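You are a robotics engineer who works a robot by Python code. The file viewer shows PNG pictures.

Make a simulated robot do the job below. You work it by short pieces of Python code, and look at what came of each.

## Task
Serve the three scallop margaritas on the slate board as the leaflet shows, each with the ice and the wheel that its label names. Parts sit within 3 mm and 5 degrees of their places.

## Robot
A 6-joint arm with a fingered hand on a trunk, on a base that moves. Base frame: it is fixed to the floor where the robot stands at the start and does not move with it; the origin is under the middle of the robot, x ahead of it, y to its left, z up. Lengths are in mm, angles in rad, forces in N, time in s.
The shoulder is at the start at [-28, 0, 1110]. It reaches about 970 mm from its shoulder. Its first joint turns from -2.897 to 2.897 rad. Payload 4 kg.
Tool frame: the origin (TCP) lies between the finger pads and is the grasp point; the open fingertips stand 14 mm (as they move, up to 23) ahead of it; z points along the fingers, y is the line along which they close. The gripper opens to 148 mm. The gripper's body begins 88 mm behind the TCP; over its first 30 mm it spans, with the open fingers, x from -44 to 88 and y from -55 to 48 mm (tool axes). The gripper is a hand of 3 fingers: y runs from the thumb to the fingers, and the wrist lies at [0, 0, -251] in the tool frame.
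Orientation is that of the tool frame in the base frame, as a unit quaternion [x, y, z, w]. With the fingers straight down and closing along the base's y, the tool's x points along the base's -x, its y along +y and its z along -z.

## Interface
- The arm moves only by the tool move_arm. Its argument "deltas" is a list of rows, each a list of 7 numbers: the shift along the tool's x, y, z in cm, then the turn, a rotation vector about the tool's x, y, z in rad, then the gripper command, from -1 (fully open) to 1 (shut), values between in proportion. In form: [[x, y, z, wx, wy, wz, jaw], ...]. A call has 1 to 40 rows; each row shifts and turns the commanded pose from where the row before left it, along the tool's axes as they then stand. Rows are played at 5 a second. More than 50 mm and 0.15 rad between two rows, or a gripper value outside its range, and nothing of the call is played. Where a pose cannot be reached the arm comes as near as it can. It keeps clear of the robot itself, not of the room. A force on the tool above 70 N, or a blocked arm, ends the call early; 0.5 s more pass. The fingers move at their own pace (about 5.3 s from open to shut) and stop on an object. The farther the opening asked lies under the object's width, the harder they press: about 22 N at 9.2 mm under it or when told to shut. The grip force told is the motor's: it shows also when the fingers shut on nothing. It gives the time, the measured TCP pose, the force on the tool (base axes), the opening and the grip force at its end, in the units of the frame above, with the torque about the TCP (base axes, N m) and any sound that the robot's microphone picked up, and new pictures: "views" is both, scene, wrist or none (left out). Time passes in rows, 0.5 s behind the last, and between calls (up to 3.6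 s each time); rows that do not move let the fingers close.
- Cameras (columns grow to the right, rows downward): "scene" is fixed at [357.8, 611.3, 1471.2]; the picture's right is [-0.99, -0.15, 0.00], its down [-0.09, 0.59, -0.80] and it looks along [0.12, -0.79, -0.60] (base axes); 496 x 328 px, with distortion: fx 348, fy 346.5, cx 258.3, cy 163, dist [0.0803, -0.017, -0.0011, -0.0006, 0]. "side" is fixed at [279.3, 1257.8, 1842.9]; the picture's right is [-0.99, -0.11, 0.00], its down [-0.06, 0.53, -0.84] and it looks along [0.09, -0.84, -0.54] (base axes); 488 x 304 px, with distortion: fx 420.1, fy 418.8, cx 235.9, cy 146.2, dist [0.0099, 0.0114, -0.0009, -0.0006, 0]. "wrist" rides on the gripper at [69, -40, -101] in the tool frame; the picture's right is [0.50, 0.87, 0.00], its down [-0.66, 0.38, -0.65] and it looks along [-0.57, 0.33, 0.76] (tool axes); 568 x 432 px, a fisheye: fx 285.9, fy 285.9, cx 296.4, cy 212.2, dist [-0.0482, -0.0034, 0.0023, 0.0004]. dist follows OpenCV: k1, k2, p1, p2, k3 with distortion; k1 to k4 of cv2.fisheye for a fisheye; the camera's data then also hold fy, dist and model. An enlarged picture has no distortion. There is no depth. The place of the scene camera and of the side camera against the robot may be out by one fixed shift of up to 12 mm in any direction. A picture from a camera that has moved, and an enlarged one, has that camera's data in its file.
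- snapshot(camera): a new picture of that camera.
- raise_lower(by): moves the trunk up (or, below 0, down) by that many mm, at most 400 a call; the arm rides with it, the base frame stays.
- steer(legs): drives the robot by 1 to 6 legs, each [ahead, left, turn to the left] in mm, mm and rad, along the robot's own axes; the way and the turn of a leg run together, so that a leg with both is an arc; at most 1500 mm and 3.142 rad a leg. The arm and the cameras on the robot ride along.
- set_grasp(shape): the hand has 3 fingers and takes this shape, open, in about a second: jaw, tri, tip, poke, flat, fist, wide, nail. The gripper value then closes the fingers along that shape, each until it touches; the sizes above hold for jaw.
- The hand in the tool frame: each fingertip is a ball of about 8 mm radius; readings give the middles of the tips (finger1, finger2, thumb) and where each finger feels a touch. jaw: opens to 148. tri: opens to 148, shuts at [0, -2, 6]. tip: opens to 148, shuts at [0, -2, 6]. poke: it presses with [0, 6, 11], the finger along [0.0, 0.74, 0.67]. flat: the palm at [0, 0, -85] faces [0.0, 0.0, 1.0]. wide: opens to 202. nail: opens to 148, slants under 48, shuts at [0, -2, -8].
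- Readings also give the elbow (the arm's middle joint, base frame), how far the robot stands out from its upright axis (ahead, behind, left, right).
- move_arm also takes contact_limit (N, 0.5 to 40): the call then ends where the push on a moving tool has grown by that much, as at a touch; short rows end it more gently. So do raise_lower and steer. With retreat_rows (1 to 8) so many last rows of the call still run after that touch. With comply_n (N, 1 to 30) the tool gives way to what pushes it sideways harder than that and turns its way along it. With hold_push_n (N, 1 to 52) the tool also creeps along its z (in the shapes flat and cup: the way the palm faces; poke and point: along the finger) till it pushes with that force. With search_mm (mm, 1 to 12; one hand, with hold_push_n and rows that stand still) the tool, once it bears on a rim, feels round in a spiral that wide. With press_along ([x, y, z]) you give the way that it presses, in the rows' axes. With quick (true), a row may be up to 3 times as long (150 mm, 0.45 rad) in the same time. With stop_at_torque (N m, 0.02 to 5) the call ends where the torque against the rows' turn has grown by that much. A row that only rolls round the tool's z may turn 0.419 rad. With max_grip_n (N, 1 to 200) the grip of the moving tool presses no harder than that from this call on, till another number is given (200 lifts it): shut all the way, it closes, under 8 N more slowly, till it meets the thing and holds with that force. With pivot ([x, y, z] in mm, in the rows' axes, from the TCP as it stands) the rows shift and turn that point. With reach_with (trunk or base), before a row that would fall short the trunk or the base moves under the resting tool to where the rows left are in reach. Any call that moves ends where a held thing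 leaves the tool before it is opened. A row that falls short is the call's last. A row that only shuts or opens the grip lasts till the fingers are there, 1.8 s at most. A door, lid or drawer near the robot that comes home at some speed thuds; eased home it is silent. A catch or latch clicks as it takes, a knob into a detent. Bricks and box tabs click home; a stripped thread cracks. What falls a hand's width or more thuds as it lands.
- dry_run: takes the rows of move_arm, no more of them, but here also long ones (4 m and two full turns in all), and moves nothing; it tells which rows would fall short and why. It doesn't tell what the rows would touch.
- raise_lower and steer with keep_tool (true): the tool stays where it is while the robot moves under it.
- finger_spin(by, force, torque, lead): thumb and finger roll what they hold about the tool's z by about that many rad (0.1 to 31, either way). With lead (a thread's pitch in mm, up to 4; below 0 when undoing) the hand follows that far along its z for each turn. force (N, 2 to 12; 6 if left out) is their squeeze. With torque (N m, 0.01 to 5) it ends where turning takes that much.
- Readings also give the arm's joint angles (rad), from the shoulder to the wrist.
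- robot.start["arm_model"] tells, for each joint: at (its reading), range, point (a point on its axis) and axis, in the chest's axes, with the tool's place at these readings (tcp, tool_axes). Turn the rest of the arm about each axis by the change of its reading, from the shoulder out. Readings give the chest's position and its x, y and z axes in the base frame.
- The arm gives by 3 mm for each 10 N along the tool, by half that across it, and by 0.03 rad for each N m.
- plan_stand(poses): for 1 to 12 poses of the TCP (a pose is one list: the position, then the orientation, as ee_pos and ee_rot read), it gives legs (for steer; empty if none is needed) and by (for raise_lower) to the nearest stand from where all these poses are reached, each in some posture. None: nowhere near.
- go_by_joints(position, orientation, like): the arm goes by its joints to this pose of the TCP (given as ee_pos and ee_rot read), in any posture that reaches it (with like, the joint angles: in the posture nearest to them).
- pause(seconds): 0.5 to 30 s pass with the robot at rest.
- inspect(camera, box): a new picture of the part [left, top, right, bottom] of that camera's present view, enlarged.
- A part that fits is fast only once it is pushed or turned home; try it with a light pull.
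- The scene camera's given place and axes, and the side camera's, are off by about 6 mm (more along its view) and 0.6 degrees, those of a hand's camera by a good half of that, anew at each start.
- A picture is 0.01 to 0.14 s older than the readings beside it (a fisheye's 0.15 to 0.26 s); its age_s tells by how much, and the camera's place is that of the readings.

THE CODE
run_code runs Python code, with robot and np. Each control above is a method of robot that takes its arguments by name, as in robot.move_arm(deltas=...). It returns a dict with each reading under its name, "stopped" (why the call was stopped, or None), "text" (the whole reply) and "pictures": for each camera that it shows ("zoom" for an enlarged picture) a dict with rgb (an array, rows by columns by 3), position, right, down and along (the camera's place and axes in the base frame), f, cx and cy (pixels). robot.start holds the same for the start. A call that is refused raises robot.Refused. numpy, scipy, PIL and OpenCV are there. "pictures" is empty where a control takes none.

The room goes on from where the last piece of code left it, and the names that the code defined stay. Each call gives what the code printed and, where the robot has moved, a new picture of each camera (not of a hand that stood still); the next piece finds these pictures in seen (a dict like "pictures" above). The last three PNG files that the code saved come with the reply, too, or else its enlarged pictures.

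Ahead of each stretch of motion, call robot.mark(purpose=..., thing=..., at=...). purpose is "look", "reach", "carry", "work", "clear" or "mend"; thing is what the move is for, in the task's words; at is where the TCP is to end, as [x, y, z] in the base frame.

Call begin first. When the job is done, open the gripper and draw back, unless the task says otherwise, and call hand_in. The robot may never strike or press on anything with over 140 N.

Request:
begin()

```text
The code runs in /workdir/runs/start0.
t: 0.0
ee_pos: [99.5, -410.8, 1049.5]
ee_rot: [0.0, 1.0, 0.0, 0.0]
contact_force: [-0.7, -1.1, 0.0]
moment: [0.0, 0.0, -0.02]
finger_gap: 148.1
gripper_force: 0.0
shape: jaw
fingertips: [[71.1, 40.9, 6.1], [-70.6, 40.9, 5.9], [-0.1, -81.5, 6.0]]
joint angles: [1.335, 0.195, 0.0, 1.943, 0.173, 0.976, -3.0]
elbow: [49.3, -107.4, 1459.8]
trunk travel left (down, up): [-261.0, 56.0]
robot x, y, heading: [-0.4, 2.5, 0.001]
stands out: [260.0, 287.0, 358.0, 501.0]
chest position: [-57.8, 0.2, 1112.8]
chest axes: [[0.9893, 0.0, -0.146], [0.0, 1.0, 0.0], [0.146, 0.0, 0.9893]]
at 0 s; pictures: scene, wrist, side
```

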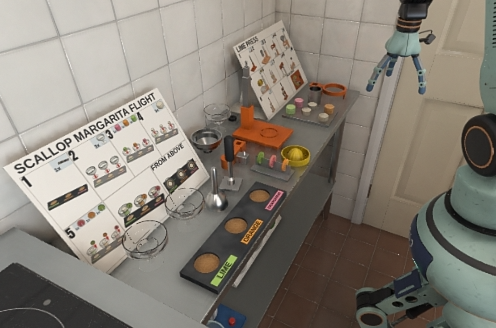

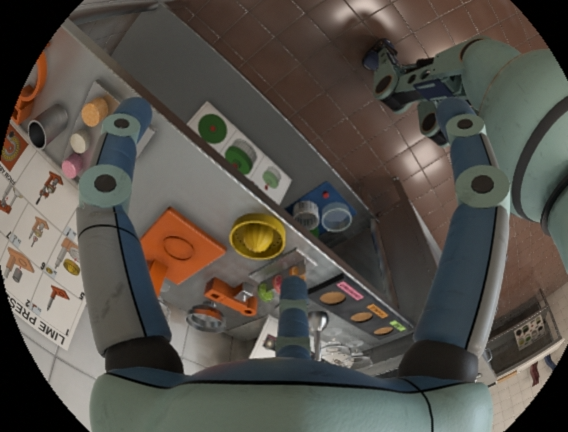

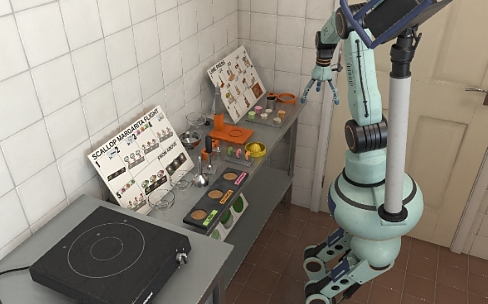

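```python
from PIL import Image
import cv2, json
print(robot.start.keys())
print(robot.start['arm_model'])
def z(cam, box, name=None):
    r = robot.inspect(camera=cam, box=box)
    p = r['pictures']['zoom']
    if name: Image.fromarray(p['rgb']).save(name)
    return p
p=z('scene',[0,80,220,280],'a.png')
print({k:(v if k!='rgb' else v.shape) for k,v in p.items()})
p=z('scene',[10,130,120,230],'b.png')
p=z('scene',[100,85,210,185],'c.png')
```

```text
dict_keys(['stopped', 'text', 't', 'ee_pos', 'ee_rot', 'contact_force', 'moment', 'finger_gap', 'gripper_force', 'shape', 'fingertips', 'joint angles', 'elbow', 'trunk travel left (down, up)', 'robot x, y, heading', 'stands out', 'chest position', 'chest axes', 'pictures', 'arm_model'])
{'at': [1.33483, 0.19618, 0.0, 1.94168, 0.17261, 0.97599, -3.00057], 'range': [[-2.86234, 2.86234], [-1.46608, 2.05949], [0.0, 0.0], [0.03491, 2.56563], [-2.86234, 2.86234], [-2.00713, 2.00713], [-3.00197, 3.00197]], 'point': [[30.0, 0.0, -167.5], [30.0, 0.0, 0.0], [35.1, -21.3, 110.2], [55.8, -107.2, 359.8], [82.4, -217.8, 332.5], [128.7, -410.5, 206.2], [138.9, -410.5, 137.0]], 'axis': [[0.0, 0.0, -1.0], [0.9723, 0.2338, 0.0], [0.0, 0.0, 0.0], [0.9723, 0.2338, 0.0], [0.1972, -0.8201, -0.5372], [0.9794, 0.1406, 0.1449], [0.1463, 0.0, -0.9892]], 'slides': [False, False, False, False, False, False, False], 'tcp': [165.4, -410.5, -41.8], 'tool_axes': [[-0.9892, -0.0001, -0.1463], [-0.0001, 1.0, 0.0], [0.1463, 0.0, -0.9892]]}
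{'position': array([ 357.8,  611.3, 1471.2]), 'right': array([-0.9885, -0.1511,  0.    ]), 'down': array([-0.0902,  0.5902, -0.8022]), 'along': array([ 0.1212, -0.793 , -0.597 ]), 'f': 566.3, 'cx': 408.1, 'cy': 134.6, 'age_s': 0.105, 'rgb': (324, 496, 3)}
at 0 s; pictures: a.png, b.png, c.png
```

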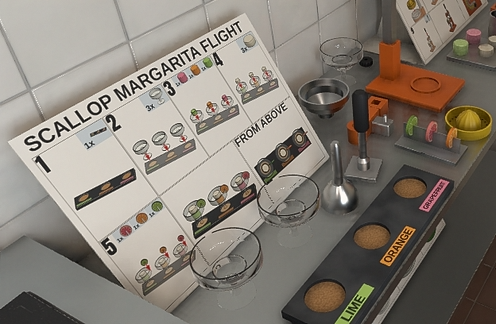

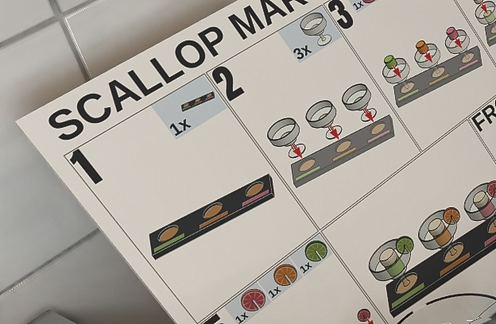

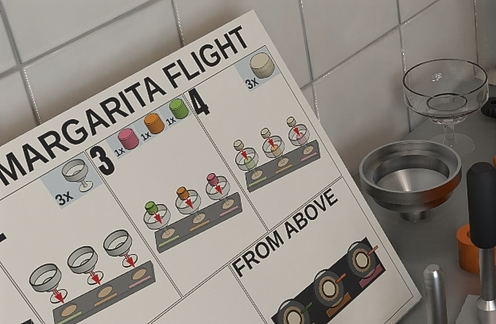

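```python
def zz(cam, box, name, s=2):
    p=z(cam,box)
    im=Image.fromarray(p['rgb']); im=im.resize((im.width*s,im.height*s),Image.LANCZOS); im.save(name); return p
p=zz('scene',[148,150,208,195],'a.png')
p=zz('scene',[110,180,175,230],'b.png')
p=zz('scene',[60,200,140,270],'c.png')
```

```text
at 0 s; pictures: a.png, b.png, c.png
```

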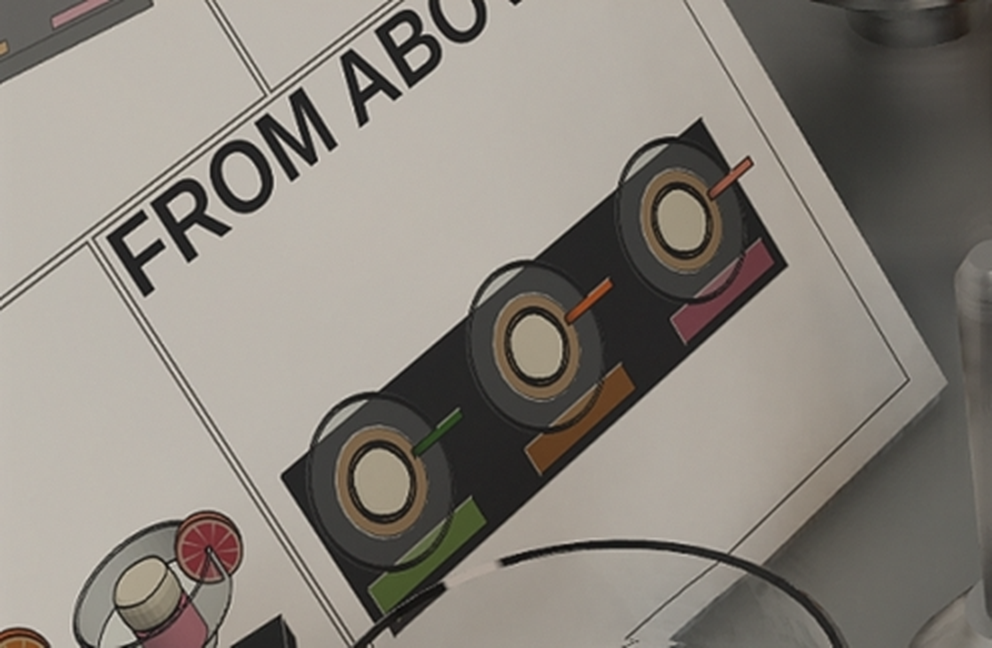

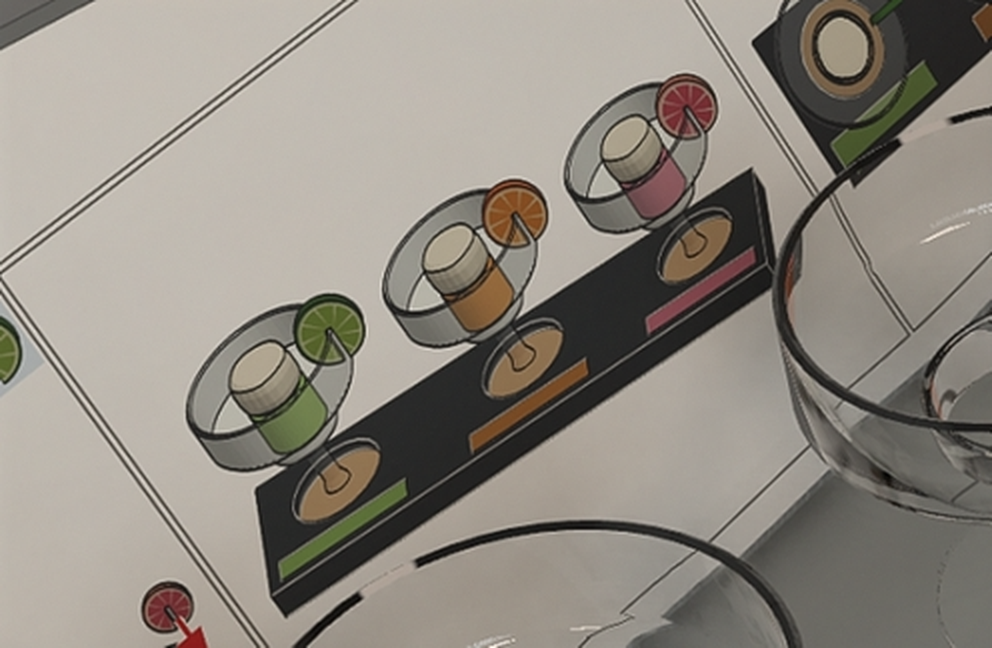

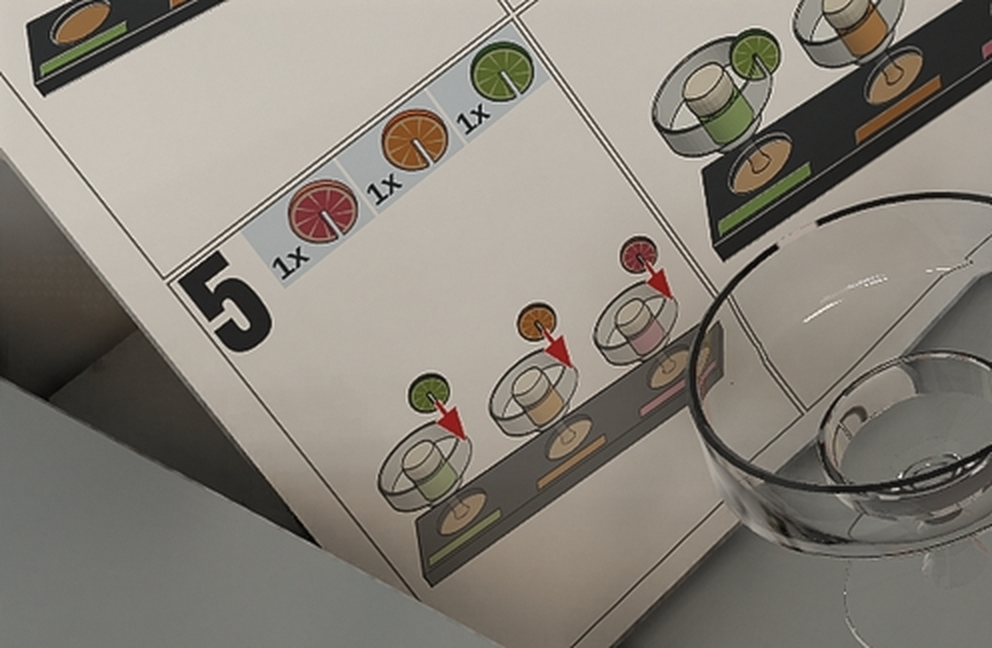

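```python
p=zz('scene',[103,110,163,165],'a.png')
p=zz('scene',[135,95,190,150],'b.png')
p=zz('scene',[270,75,360,135],'c.png')
```

```text
at 0 s; pictures: a.png, b.png, c.png
```

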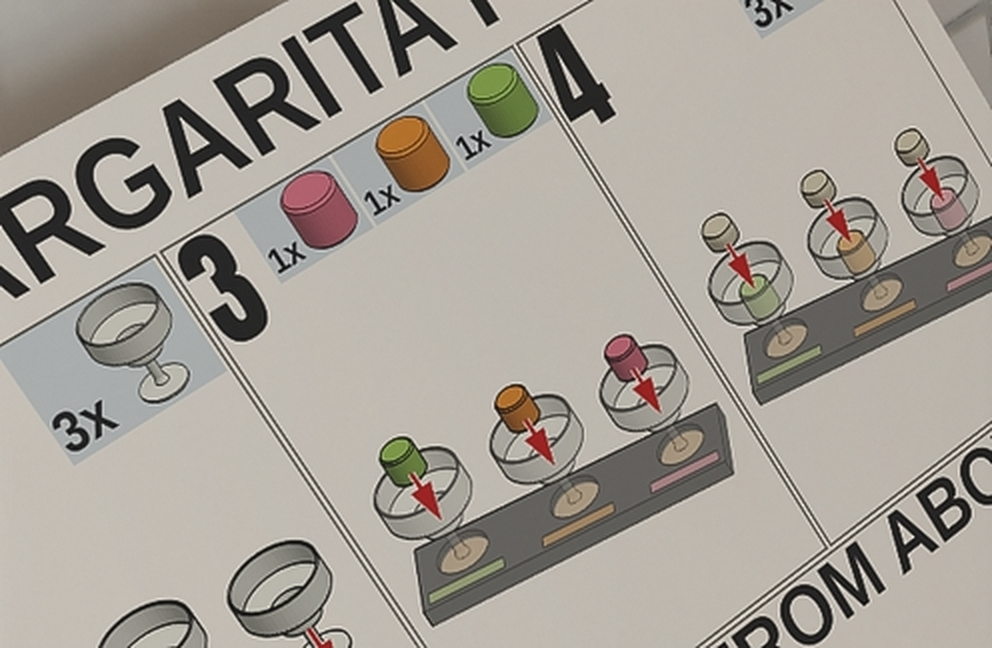

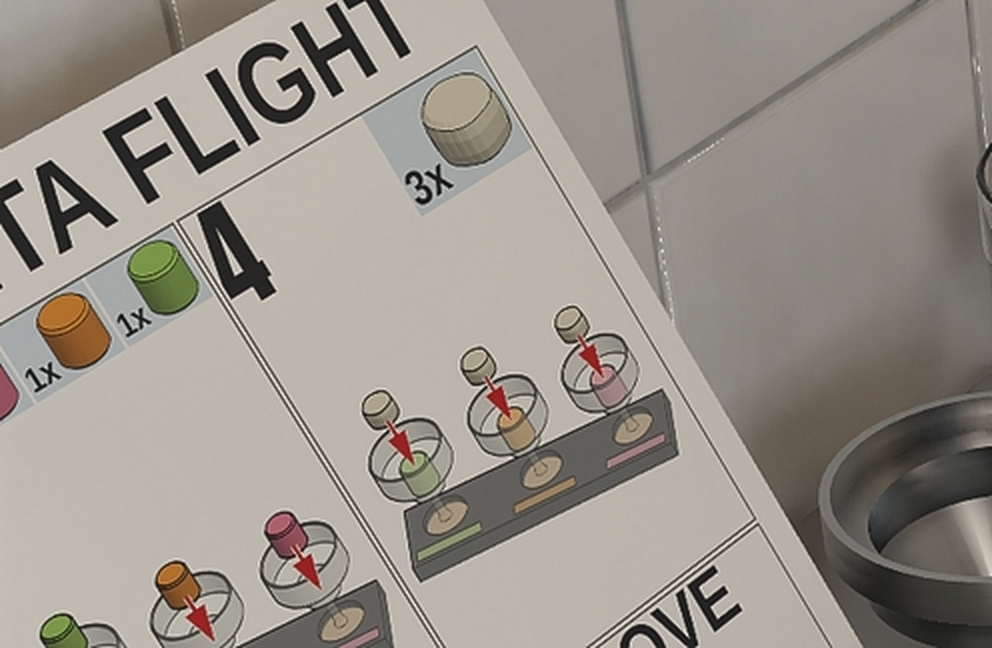

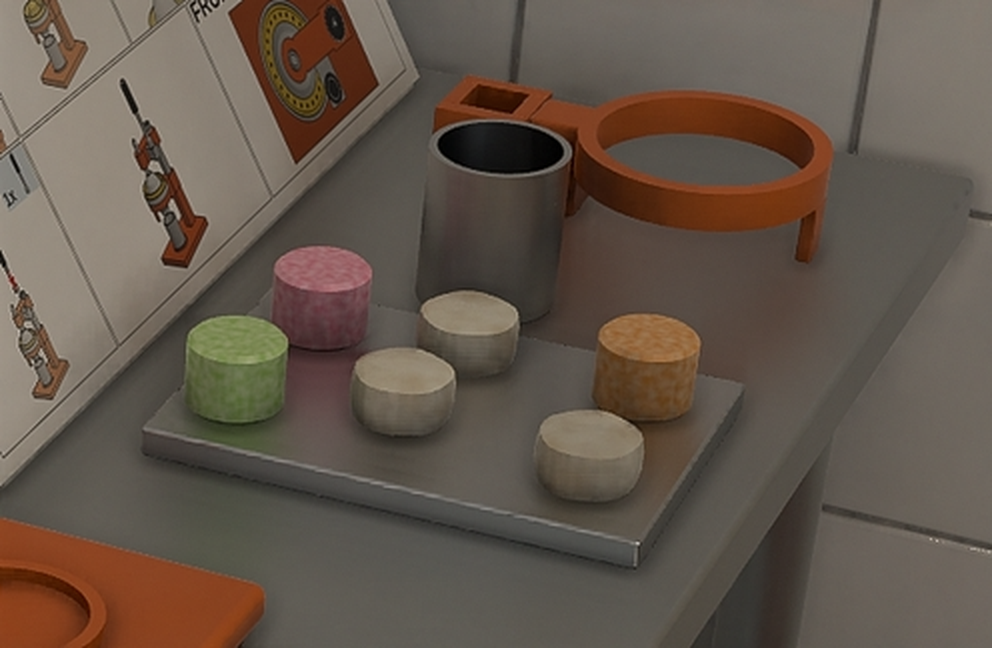

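```python
p=zz('scene',[245,143,305,187],'a.png')
p=zz('scene',[115,180,225,275],'b.png')
p=zz('scene',[170,175,300,300],'c.png')
```

```text
at 0 s; pictures: a.png, b.png, c.png
```

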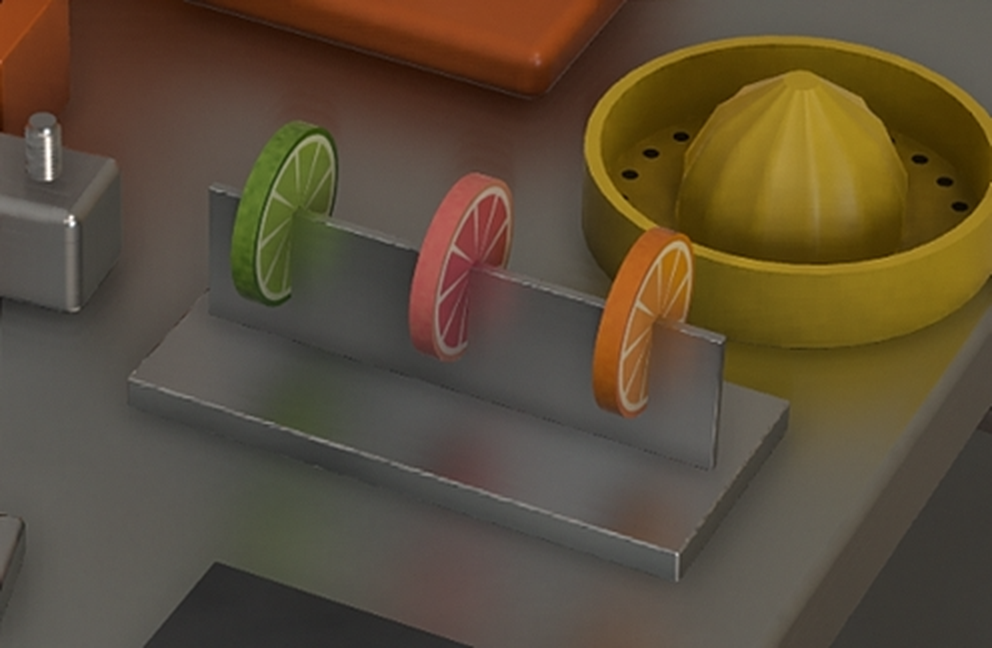

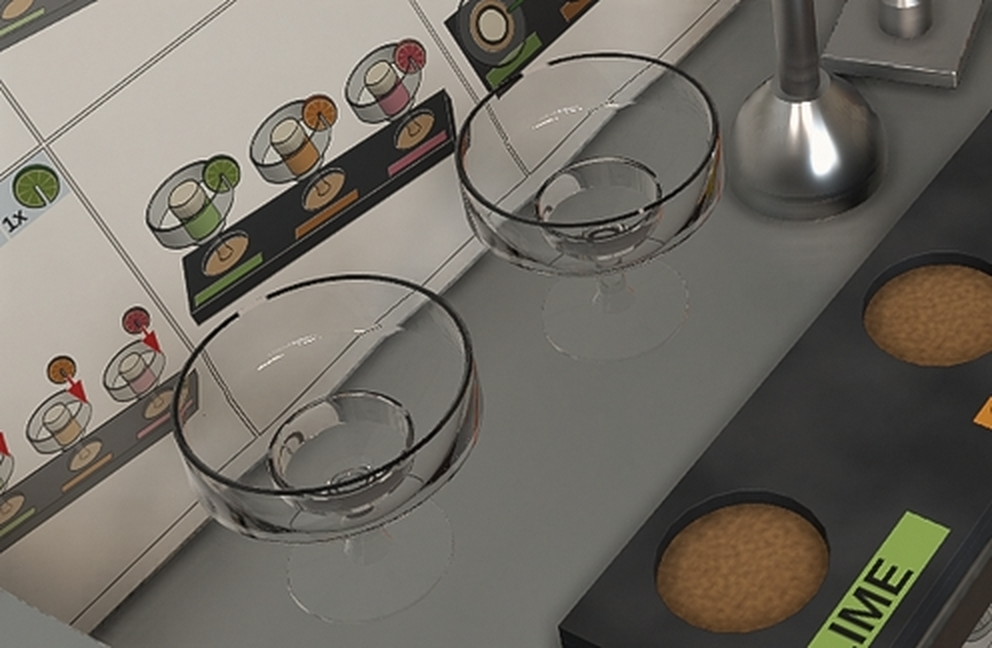

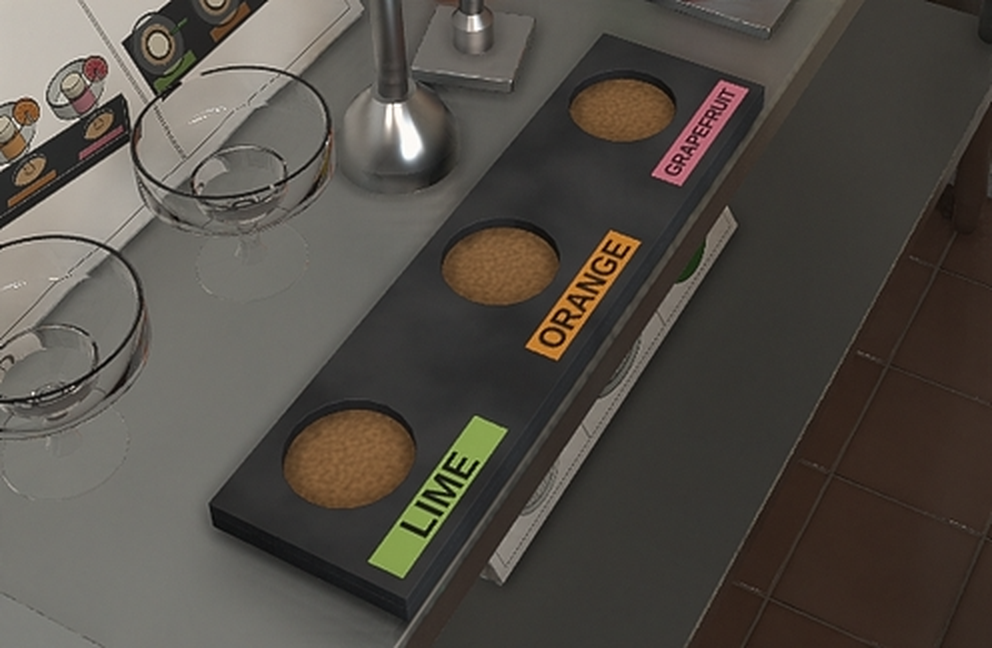

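```python
p=zz('scene',[180,85,270,160],'a.png')
p=zz('side',[135,85,305,245],'b.png')
p=zz('wrist',[235,240,325,320],'c.png')
```

```text
at 0 s; pictures: a.png, b.png, c.png
```

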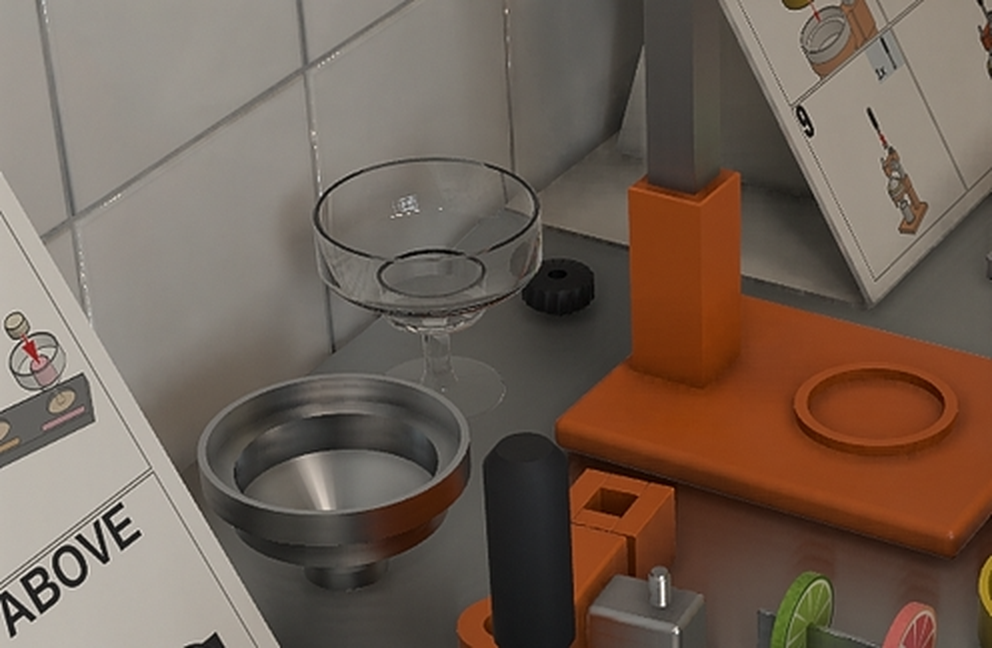

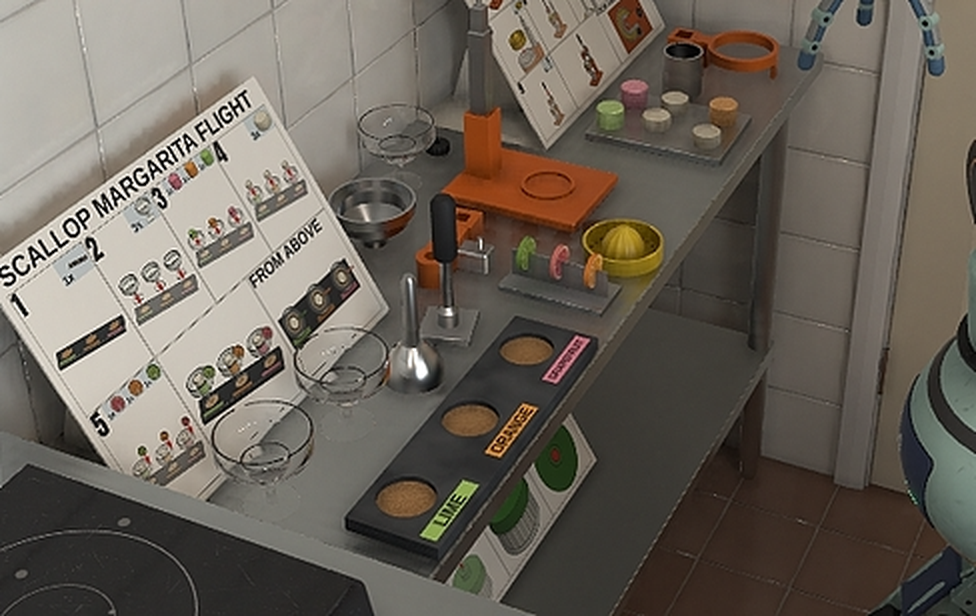

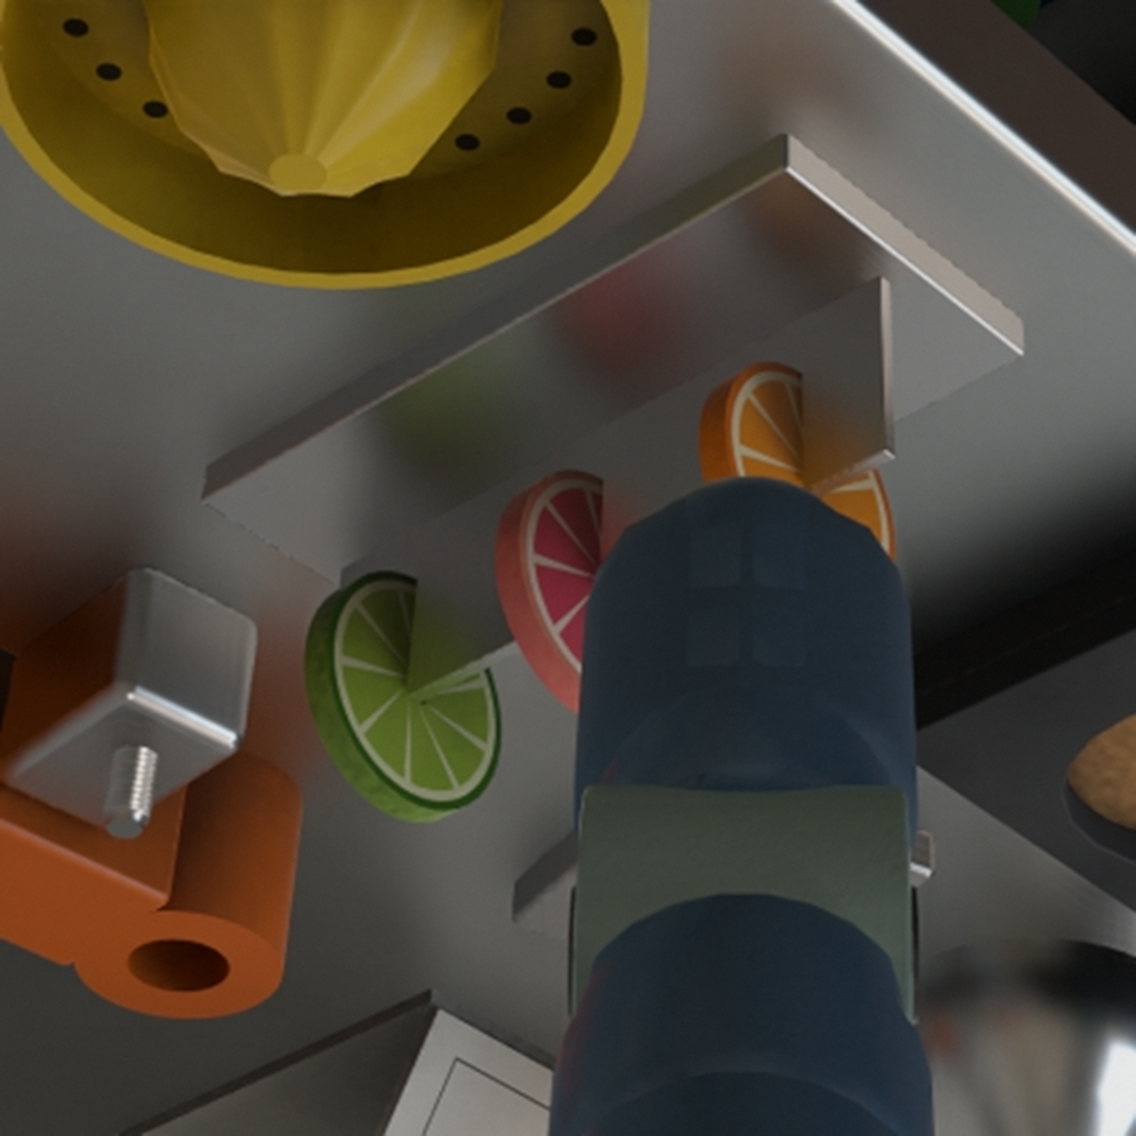

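```python
from scipy.spatial.transform import Rotation as Rot
from scipy.optimize import least_squares
from PIL import ImageDraw
np.set_printoptions(precision=2,suppress=True,linewidth=160)
P={}
state={'r':robot.start}
def Z(key,cam,box,name=None,s=2):
    p=z(cam,box); p['cam']=cam; p['s']=s
    p['ee_pos']=np.array(state['r']['ee_pos']); p['ee_rot']=np.array(state['r']['ee_rot'])
    P[key]=p
    if name:
        im=Image.fromarray(p['rgb']); im=im.resize((int(im.width*s),int(im.height*s)),Image.LANCZOS); im.save(name)
    return p
def info(p): print({k:(v if k!='rgb' else v.shape) for k,v in p.items()})
for c in ['scene','side','wrist']: info(robot.start['pictures'][c])
info(Z('w0_rack','wrist',[235,240,325,320]))
info(Z('s_rack','scene',[245,143,305,187]))
info(Z('s_tray','scene',[270,75,360,135]))
info(Z('s_board','scene',[170,175,300,300]))
info(Z('s_g12','scene',[115,180,225,275]))
info(Z('s_g3','scene',[180,85,270,160]))
info(Z('w0_tray','wrist',[45,75,165,195],'a.png'))
info(Z('w0_board','wrist',[300,255,420,375],'b.png'))
info(Z('w0_press','wrist',[125,195,265,365],'c.png'))
```

```text
{'position': array([ 357.8,  611.3, 1471.2]), 'right': array([-0.99, -0.15,  0.  ]), 'down': array([-0.09,  0.59, -0.8 ]), 'along': array([ 0.12, -0.79, -0.6 ]), 'f': 348.0, 'cx': 258.3, 'cy': 163.0, 'fy': 346.5, 'dist': array([ 0.08, -0.02, -0.  , -0.  ,  0.  ]), 'model': 'radial', 'age_s': 0.105, 'rgb': (328, 496, 3)}
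{'position': array([ 279.3, 1257.8, 1842.9]), 'right': array([-0.99, -0.11,  0.  ]), 'down': array([-0.06,  0.53, -0.84]), 'along': array([ 0.09, -0.84, -0.54]), 'f': 420.1, 'cx': 235.9, 'cy': 146.2, 'fy': 418.8, 'dist': array([ 0.01,  0.01, -0.  , -0.  ,  0.  ]), 'model': 'radial', 'age_s': 0.075, 'rgb': (304, 488, 3)}
{'position': array([  30.3, -449.7, 1149.9]), 'right': array([-0.5 ,  0.87,  0.  ]), 'down': array([0.66, 0.38, 0.65]), 'along': array([ 0.57,  0.33, -0.76]), 'f': 285.9, 'cx': 296.4, 'cy': 212.2, 'fy': 285.9, 'dist': array([-0.05, -0.  ,  0.  ,  0.  ]), 'model': 'fisheye', 'age_s': 0.192, 'rgb': (432, 568, 3)}
{'position': array([  30.3, -449.7, 1149.9]), 'right': array([-0.5 ,  0.87,  0.  ]), 'down': array([0.66, 0.38, 0.65]), 'along': array([ 0.57,  0.33, -0.76]), 'f': 1680.7, 'cx': 389.2, 'cy': -140.2, 'age_s': 0.192, 'rgb': (568, 568, 3), 'cam': 'wrist', 's': 2, 'ee_pos': array([  99.5, -410.8, 1049.5]), 'ee_rot': array([0., 1., 0., 0.])}
{'position': array([ 357.8,  611.3, 1471.2]), 'right': array([-0.99, -0.15,  0.  ]), 'down': array([-0.09,  0.59, -0.8 ]), 'along': array([ 0.12, -0.79, -0.6 ]), 'f': 2552.2, 'cx': 125.6, 'cy': 147.3, 'age_s': 0.105, 'rgb': (324, 496, 3), 'cam': 'scene', 's': 2, 'ee_pos': array([  99.5, -410.8, 1049.5]), 'ee_rot': array([0., 1., 0., 0.])}
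{'position': array([ 357.8,  611.3, 1471.2]), 'right': array([-0.99, -0.15,  0.  ]), 'down': array([-0.09,  0.59, -0.8 ]), 'along': array([ 0.12, -0.79, -0.6 ]), 'f': 1881.6, 'cx': -56.6, 'cy': 475.1, 'age_s': 0.105, 'rgb': (324, 496, 3), 'cam': 'scene', 's': 2, 'ee_pos': array([  99.5, -410.8, 1049.5]), 'ee_rot': array([0., 1., 0., 0.])}
{'position': array([ 357.8,  611.3, 1471.2]), 'right': array([-0.99, -0.15,  0.  ]), 'down': array([-0.09,  0.59, -0.8 ]), 'along': array([ 0.12, -0.79, -0.6 ]), 'f': 909.1, 'cx': 308.1, 'cy': -31.4, 'age_s': 0.105, 'rgb': (324, 496, 3), 'cam': 'scene', 's': 2, 'ee_pos': array([  99.5, -410.8, 1049.5]), 'ee_rot': array([0., 1., 0., 0.])}
{'position': array([ 357.8,  611.3, 1471.2]), 'right': array([-0.99, -0.15,  0.  ]), 'down': array([-0.09,  0.59, -0.8 ]), 'along': array([ 0.12, -0.79, -0.6 ]), 'f': 1191.6, 'cx': 546.3, 'cy': -57.9, 'age_s': 0.105, 'rgb': (324, 496, 3), 'cam': 'scene', 's': 2, 'ee_pos': array([  99.5, -410.8, 1049.5]), 'ee_rot': array([0., 1., 0., 0.])}
{'position': array([ 357.8,  611.3, 1471.2]), 'right': array([-0.99, -0.15,  0.  ]), 'down': array([-0.09,  0.59, -0.8 ]), 'along': array([ 0.12, -0.79, -0.6 ]), 'f': 1504.5, 'cx': 391.1, 'cy': 337.1, 'age_s': 0.105, 'rgb': (324, 496, 3), 'cam': 'scene', 's': 2, 'ee_pos': array([  99.5, -410.8, 1049.5]), 'ee_rot': array([0., 1., 0., 0.])}
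{'position': array([  30.3, -449.7, 1149.9]), 'right': array([-0.5 ,  0.87,  0.  ]), 'down': array([0.66, 0.38, 0.65]), 'along': array([ 0.57,  0.33, -0.76]), 'f': 534.5, 'cx': 836.0, 'cy': 529.6, 'age_s': 0.192, 'rgb': (568, 568, 3), 'cam': 'wrist', 's': 2, 'ee_pos': array([  99.5, -410.8, 1049.5]), 'ee_rot': array([0., 1., 0., 0.])}
{'position': array([  30.3, -449.7, 1149.9]), 'right': array([-0.5 ,  0.87,  0.  ]), 'down': array([0.66, 0.38, 0.65]), 'along': array([ 0.57,  0.33, -0.76]), 'f': 999.6, 'cx': 4.4, 'cy': -150.9, 'age_s': 0.192, 'rgb': (568, 568, 3), 'cam': 'wrist', 's': 2, 'ee_pos': array([  99.5, -410.8, 1049.5]), 'ee_rot': array([0., 1., 0., 0.])}
{'position': array([  30.3, -449.7, 1149.9]), 'right': array([-0.5 ,  0.87,  0.  ]), 'down': array([0.66, 0.38, 0.65]), 'along': array([ 0.57,  0.33, -0.76]), 'f': 709.7, 'cx': 613.5, 'cy': 49.8, 'age_s': 0.192, 'rgb': (568, 568, 3), 'cam': 'wrist', 's': 2, 'ee_pos': array([  99.5, -410.8, 1049.5]), 'ee_rot': array([0., 1., 0., 0.])}
at 0 s; pictures: a.png, b.png, c.png
```

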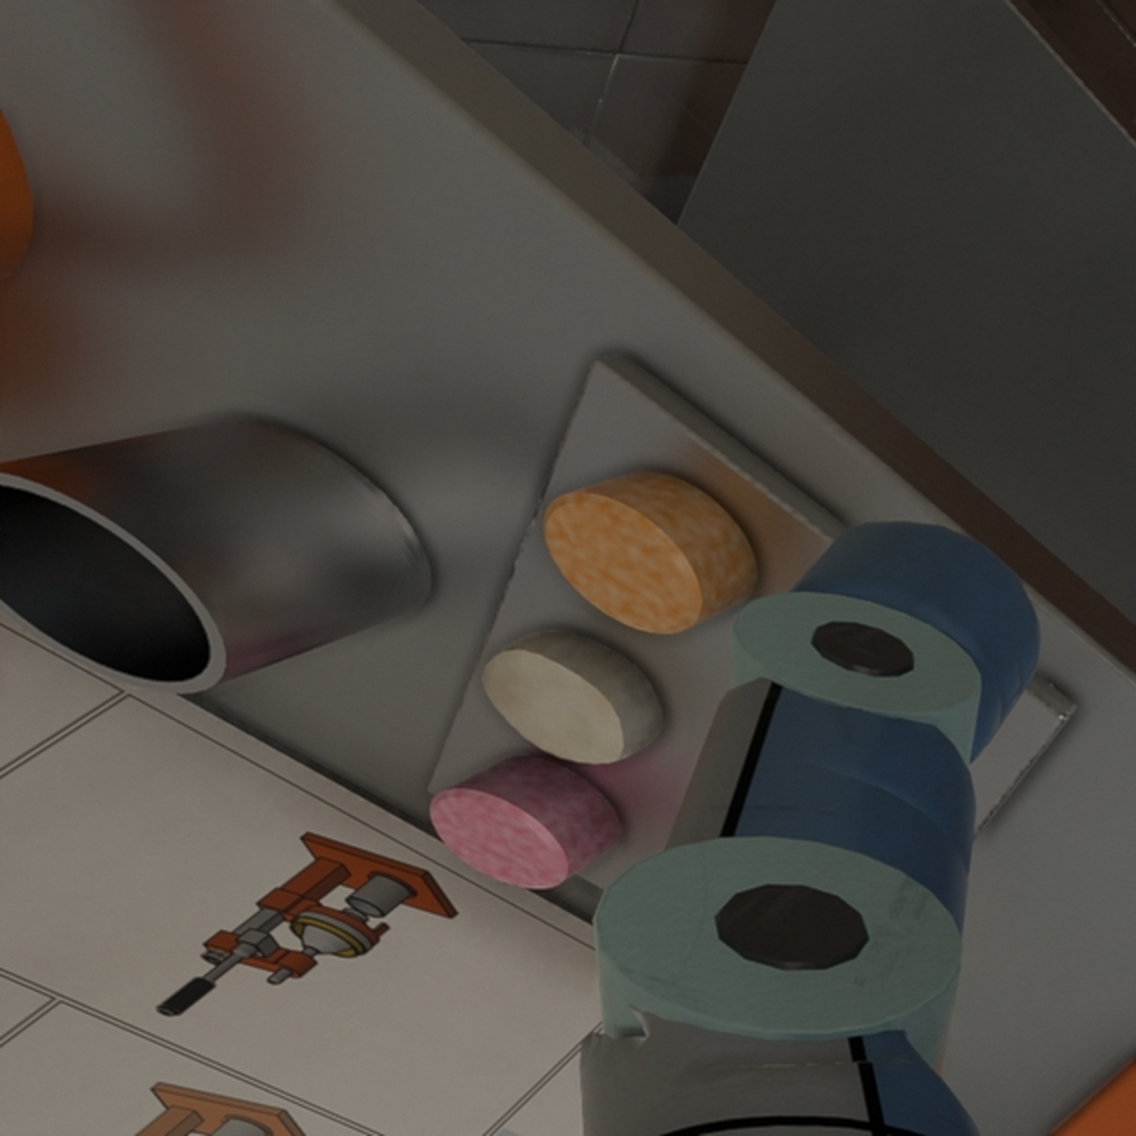

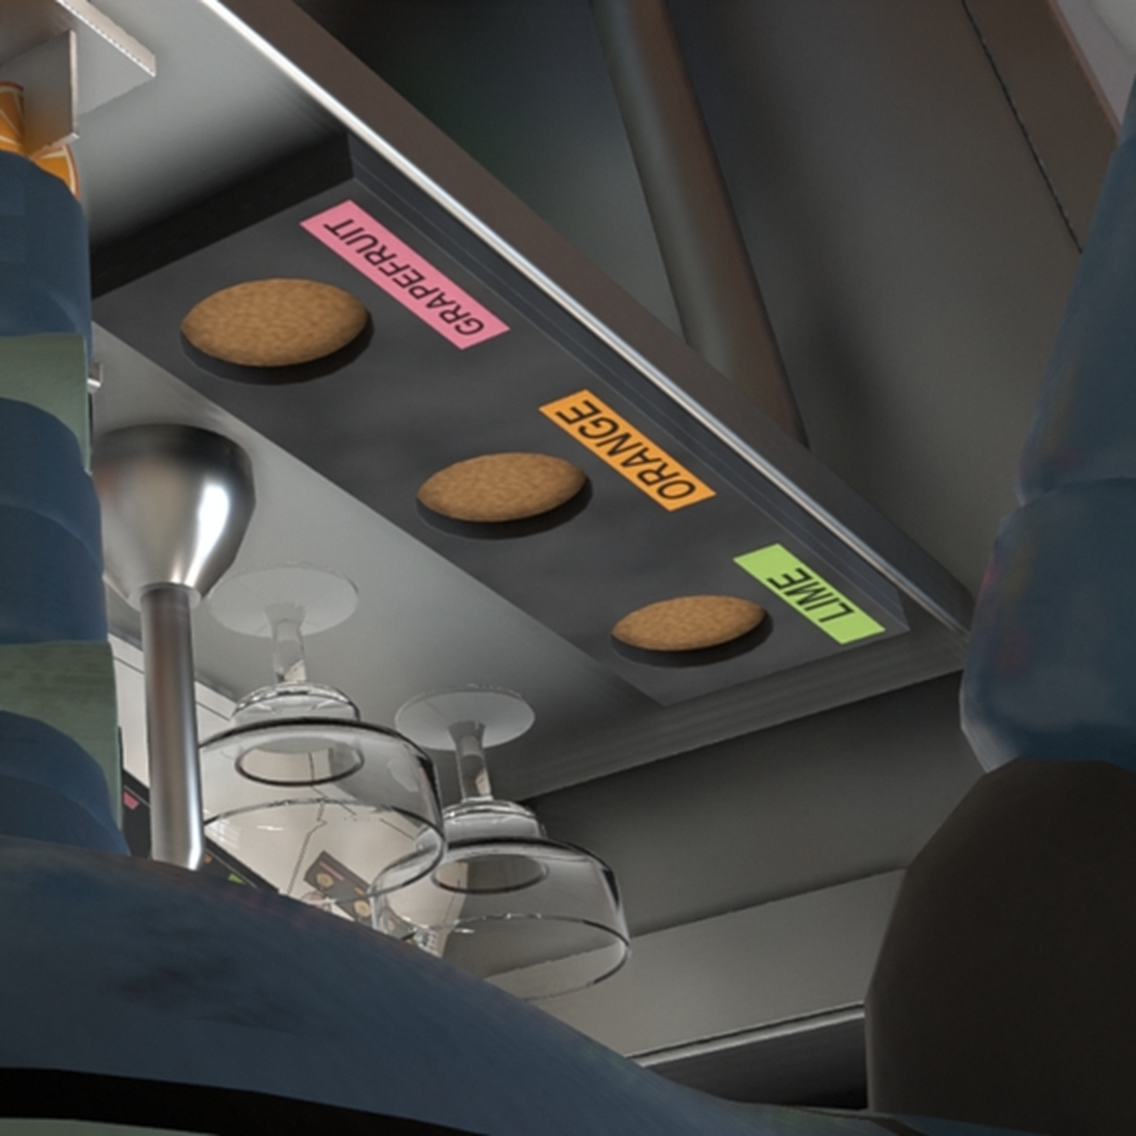

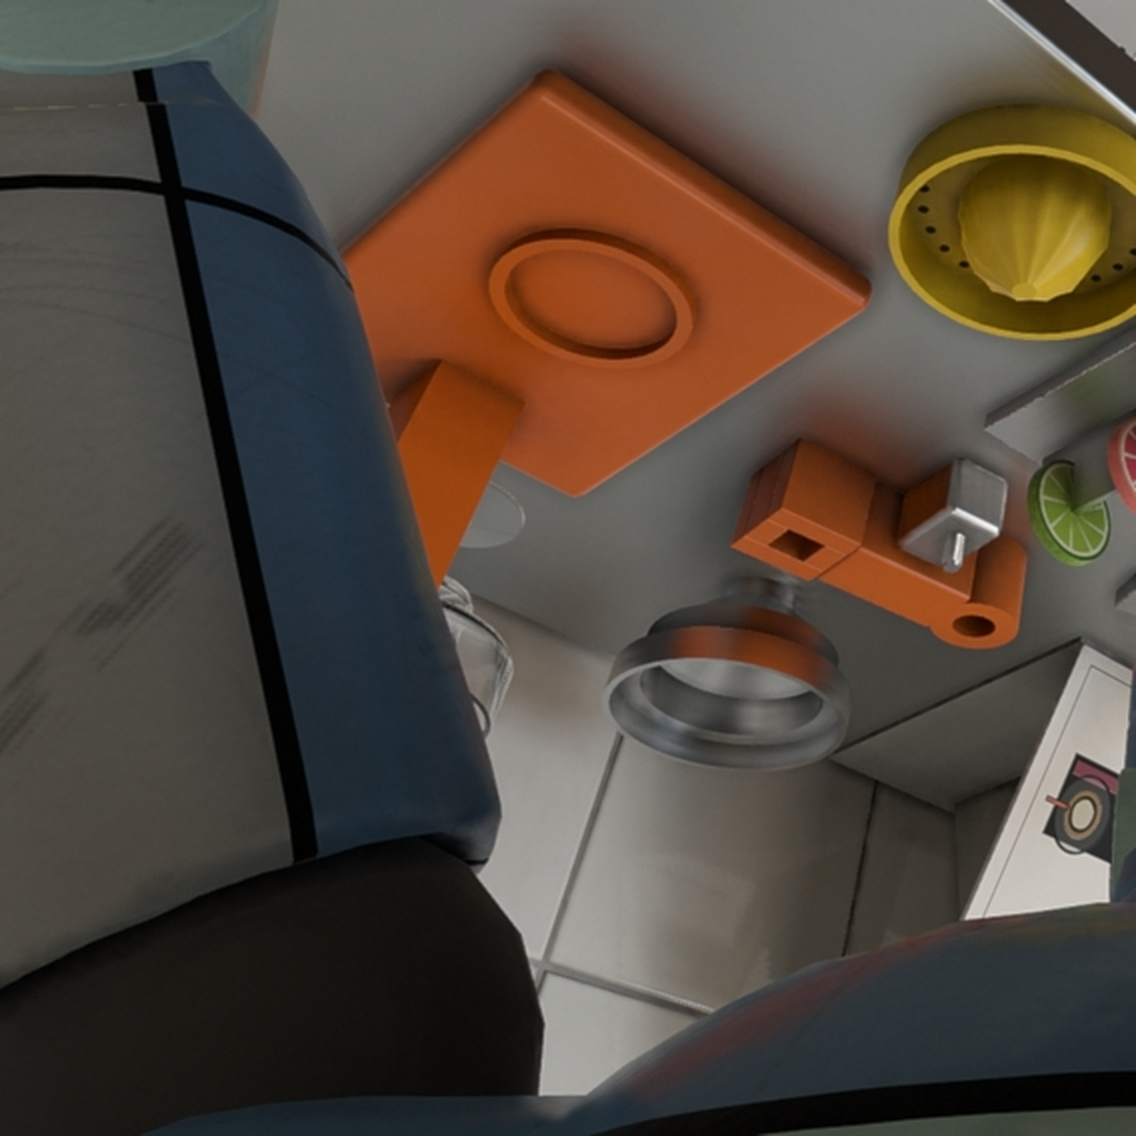

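```python
CAL={'scene':np.zeros(6),'side':np.zeros(6),'wrist':np.zeros(6)}
def camof(p,cal=None):
    cal=cal or CAL
    R=np.array([p['right'],p['down'],p['along']],float).T
    U,_,Vt=np.linalg.svd(R); R=U@Vt
    c=cal[p['cam']]
    return np.array(p['position'],float)+R@c[:3], R@Rot.from_rotvec(c[3:]).as_matrix()
def ray(key,U,V,cal=None):
    p=P[key]; s=p['s']; o,R=camof(p,cal)
    u=(U+0.5)/s-0.5; v=(V+0.5)/s-0.5
    d=R@np.array([(u-p['cx'])/p['f'],(v-p['cy'])/p['f'],1]); return o,d/np.linalg.norm(d)
def proj(key,X,cal=None):
    p=P[key]; s=p['s']; o,R=camof(p,cal)
    q=(np.atleast_2d(X)-o)@R
    uv=np.c_[q[:,0]/q[:,2]*p['f']+p['cx'],q[:,1]/q[:,2]*p['f']+p['cy']]
    return (uv+0.5)*s-0.5
def tri(obs,cal=None):
    A=np.zeros((3,3));b=np.zeros(3);rs=[ray(*o,cal) for o in obs]
    for o,d in rs:
        M=np.eye(3)-np.outer(d,d);A+=M;b+=M@o
    X=np.linalg.solve(A,b)
    return X,np.array([np.linalg.norm(np.cross(X-o,d)) for o,d in rs])
def onz(key,U,V,zv):
    o,d=ray(key,U,V); return o+d*(zv-o[2])/d[2]
OBS={}
for n,s_,w_ in zip(['G1','G2','G3','G4','O1','O2','O3','O4','L1','L2','L3','L4'],
  [(720,81),(748,88),(683,186),(652,177),(611,230),(641,239),(557,361),(525,348),(474,416),(509,429),(403,578),(368,561)],
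  [(300,223),(350,200),(510,328),(463,349),(539,409),(584,390),(716,494),(671,511),(734,559),(778,544),(886,629),(842,644)]):
    OBS[n]=[('s_board',*s_),('w0_board',*w_)]
OBS['fin_end']=[('s_rack',722,339),('w0_rack',890,456)]
OBS['rackA']=[('s_rack',678,553),('w0_rack',1021,352)]
OBS['rackB']=[('s_rack',789,403),('w0_rack',787,167)]
OBS['pin']=[('s_rack',42,119),('w0_rack',124,826)]
OBS['reamer']=[('s_rack',799,79),('w0_rack',298,173)]
OBS['trayA']=[('s_tray',637,543),('w0_tray',1072,712)]
OBS['trayB']=[('s_tray',743,385),('w0_tray',598,363)]
OBS['iceO']=[('s_tray',648,338),('w0_tray',622,562)]
OBS['iceP']=[('s_tray',322,269),('w0_tray',499,838)]
OBS['sc1']=[('s_tray',468,313),('w0_tray',553,705)]
for n,o in OBS.items(): print(n,*tri(o))
Z('s_hand','scene',[355,0,450,105],'a.png')
Z('d_hand','side',[295,30,355,112],'b.png')
Z('d_board','side',[180,160,255,235],'c.png');
```

```text
G1 [ 413.34 -135.32  816.33] [2.36 2.36]
G2 [ 397.1  -130.34  817.2 ] [3.03 3.03]
G3 [423.51 -50.58 818.13] [1.92 1.92]
G4 [440.14 -55.11 817.74] [1.79 1.79]
O1 [454.71 -13.73 818.96] [2.04 2.04]
O2 [438.84  -9.33 819.34] [2.39 2.39]
O3 [466.48  71.73 819.53] [1.83 1.83]
O4 [482.48  66.49 819.63] [1.73 1.73]
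L1 [497.15 108.35 820.01] [1.92 1.92]
L2 [480.56 113.04 820.4 ] [1.68 1.68]
L3 [508.32 192.82 820.78] [1.68 1.68]
L4 [524.57 187.32 821.05] [1.47 1.47]
fin_end [ 386.74 -227.12  837.67] [2.43 2.43]
rackA [ 391.39 -198.55  803.44] [2.67 2.67]
rackB [ 372.39 -253.57  802.31] [2.61 2.61]
pin [ 540.88 -287.01  836.57] [0.97 0.97]
reamer [ 377.57 -330.39  833.38] [2.51 2.51]
trayA [ 267.21 -556.07  795.76] [5.11 5.11]
trayB [ 227.6  -692.16  790.8 ] [3. 3.]
iceO [ 267.15 -670.42  818.95] [2.45 2.45]
iceP [ 391.33 -709.55  820.57] [0.24 0.24]
sc1 [ 334.17 -696.24  811.94] [1.38 1.38]
at 0 s; pictures: a.png, b.png, c.png
```

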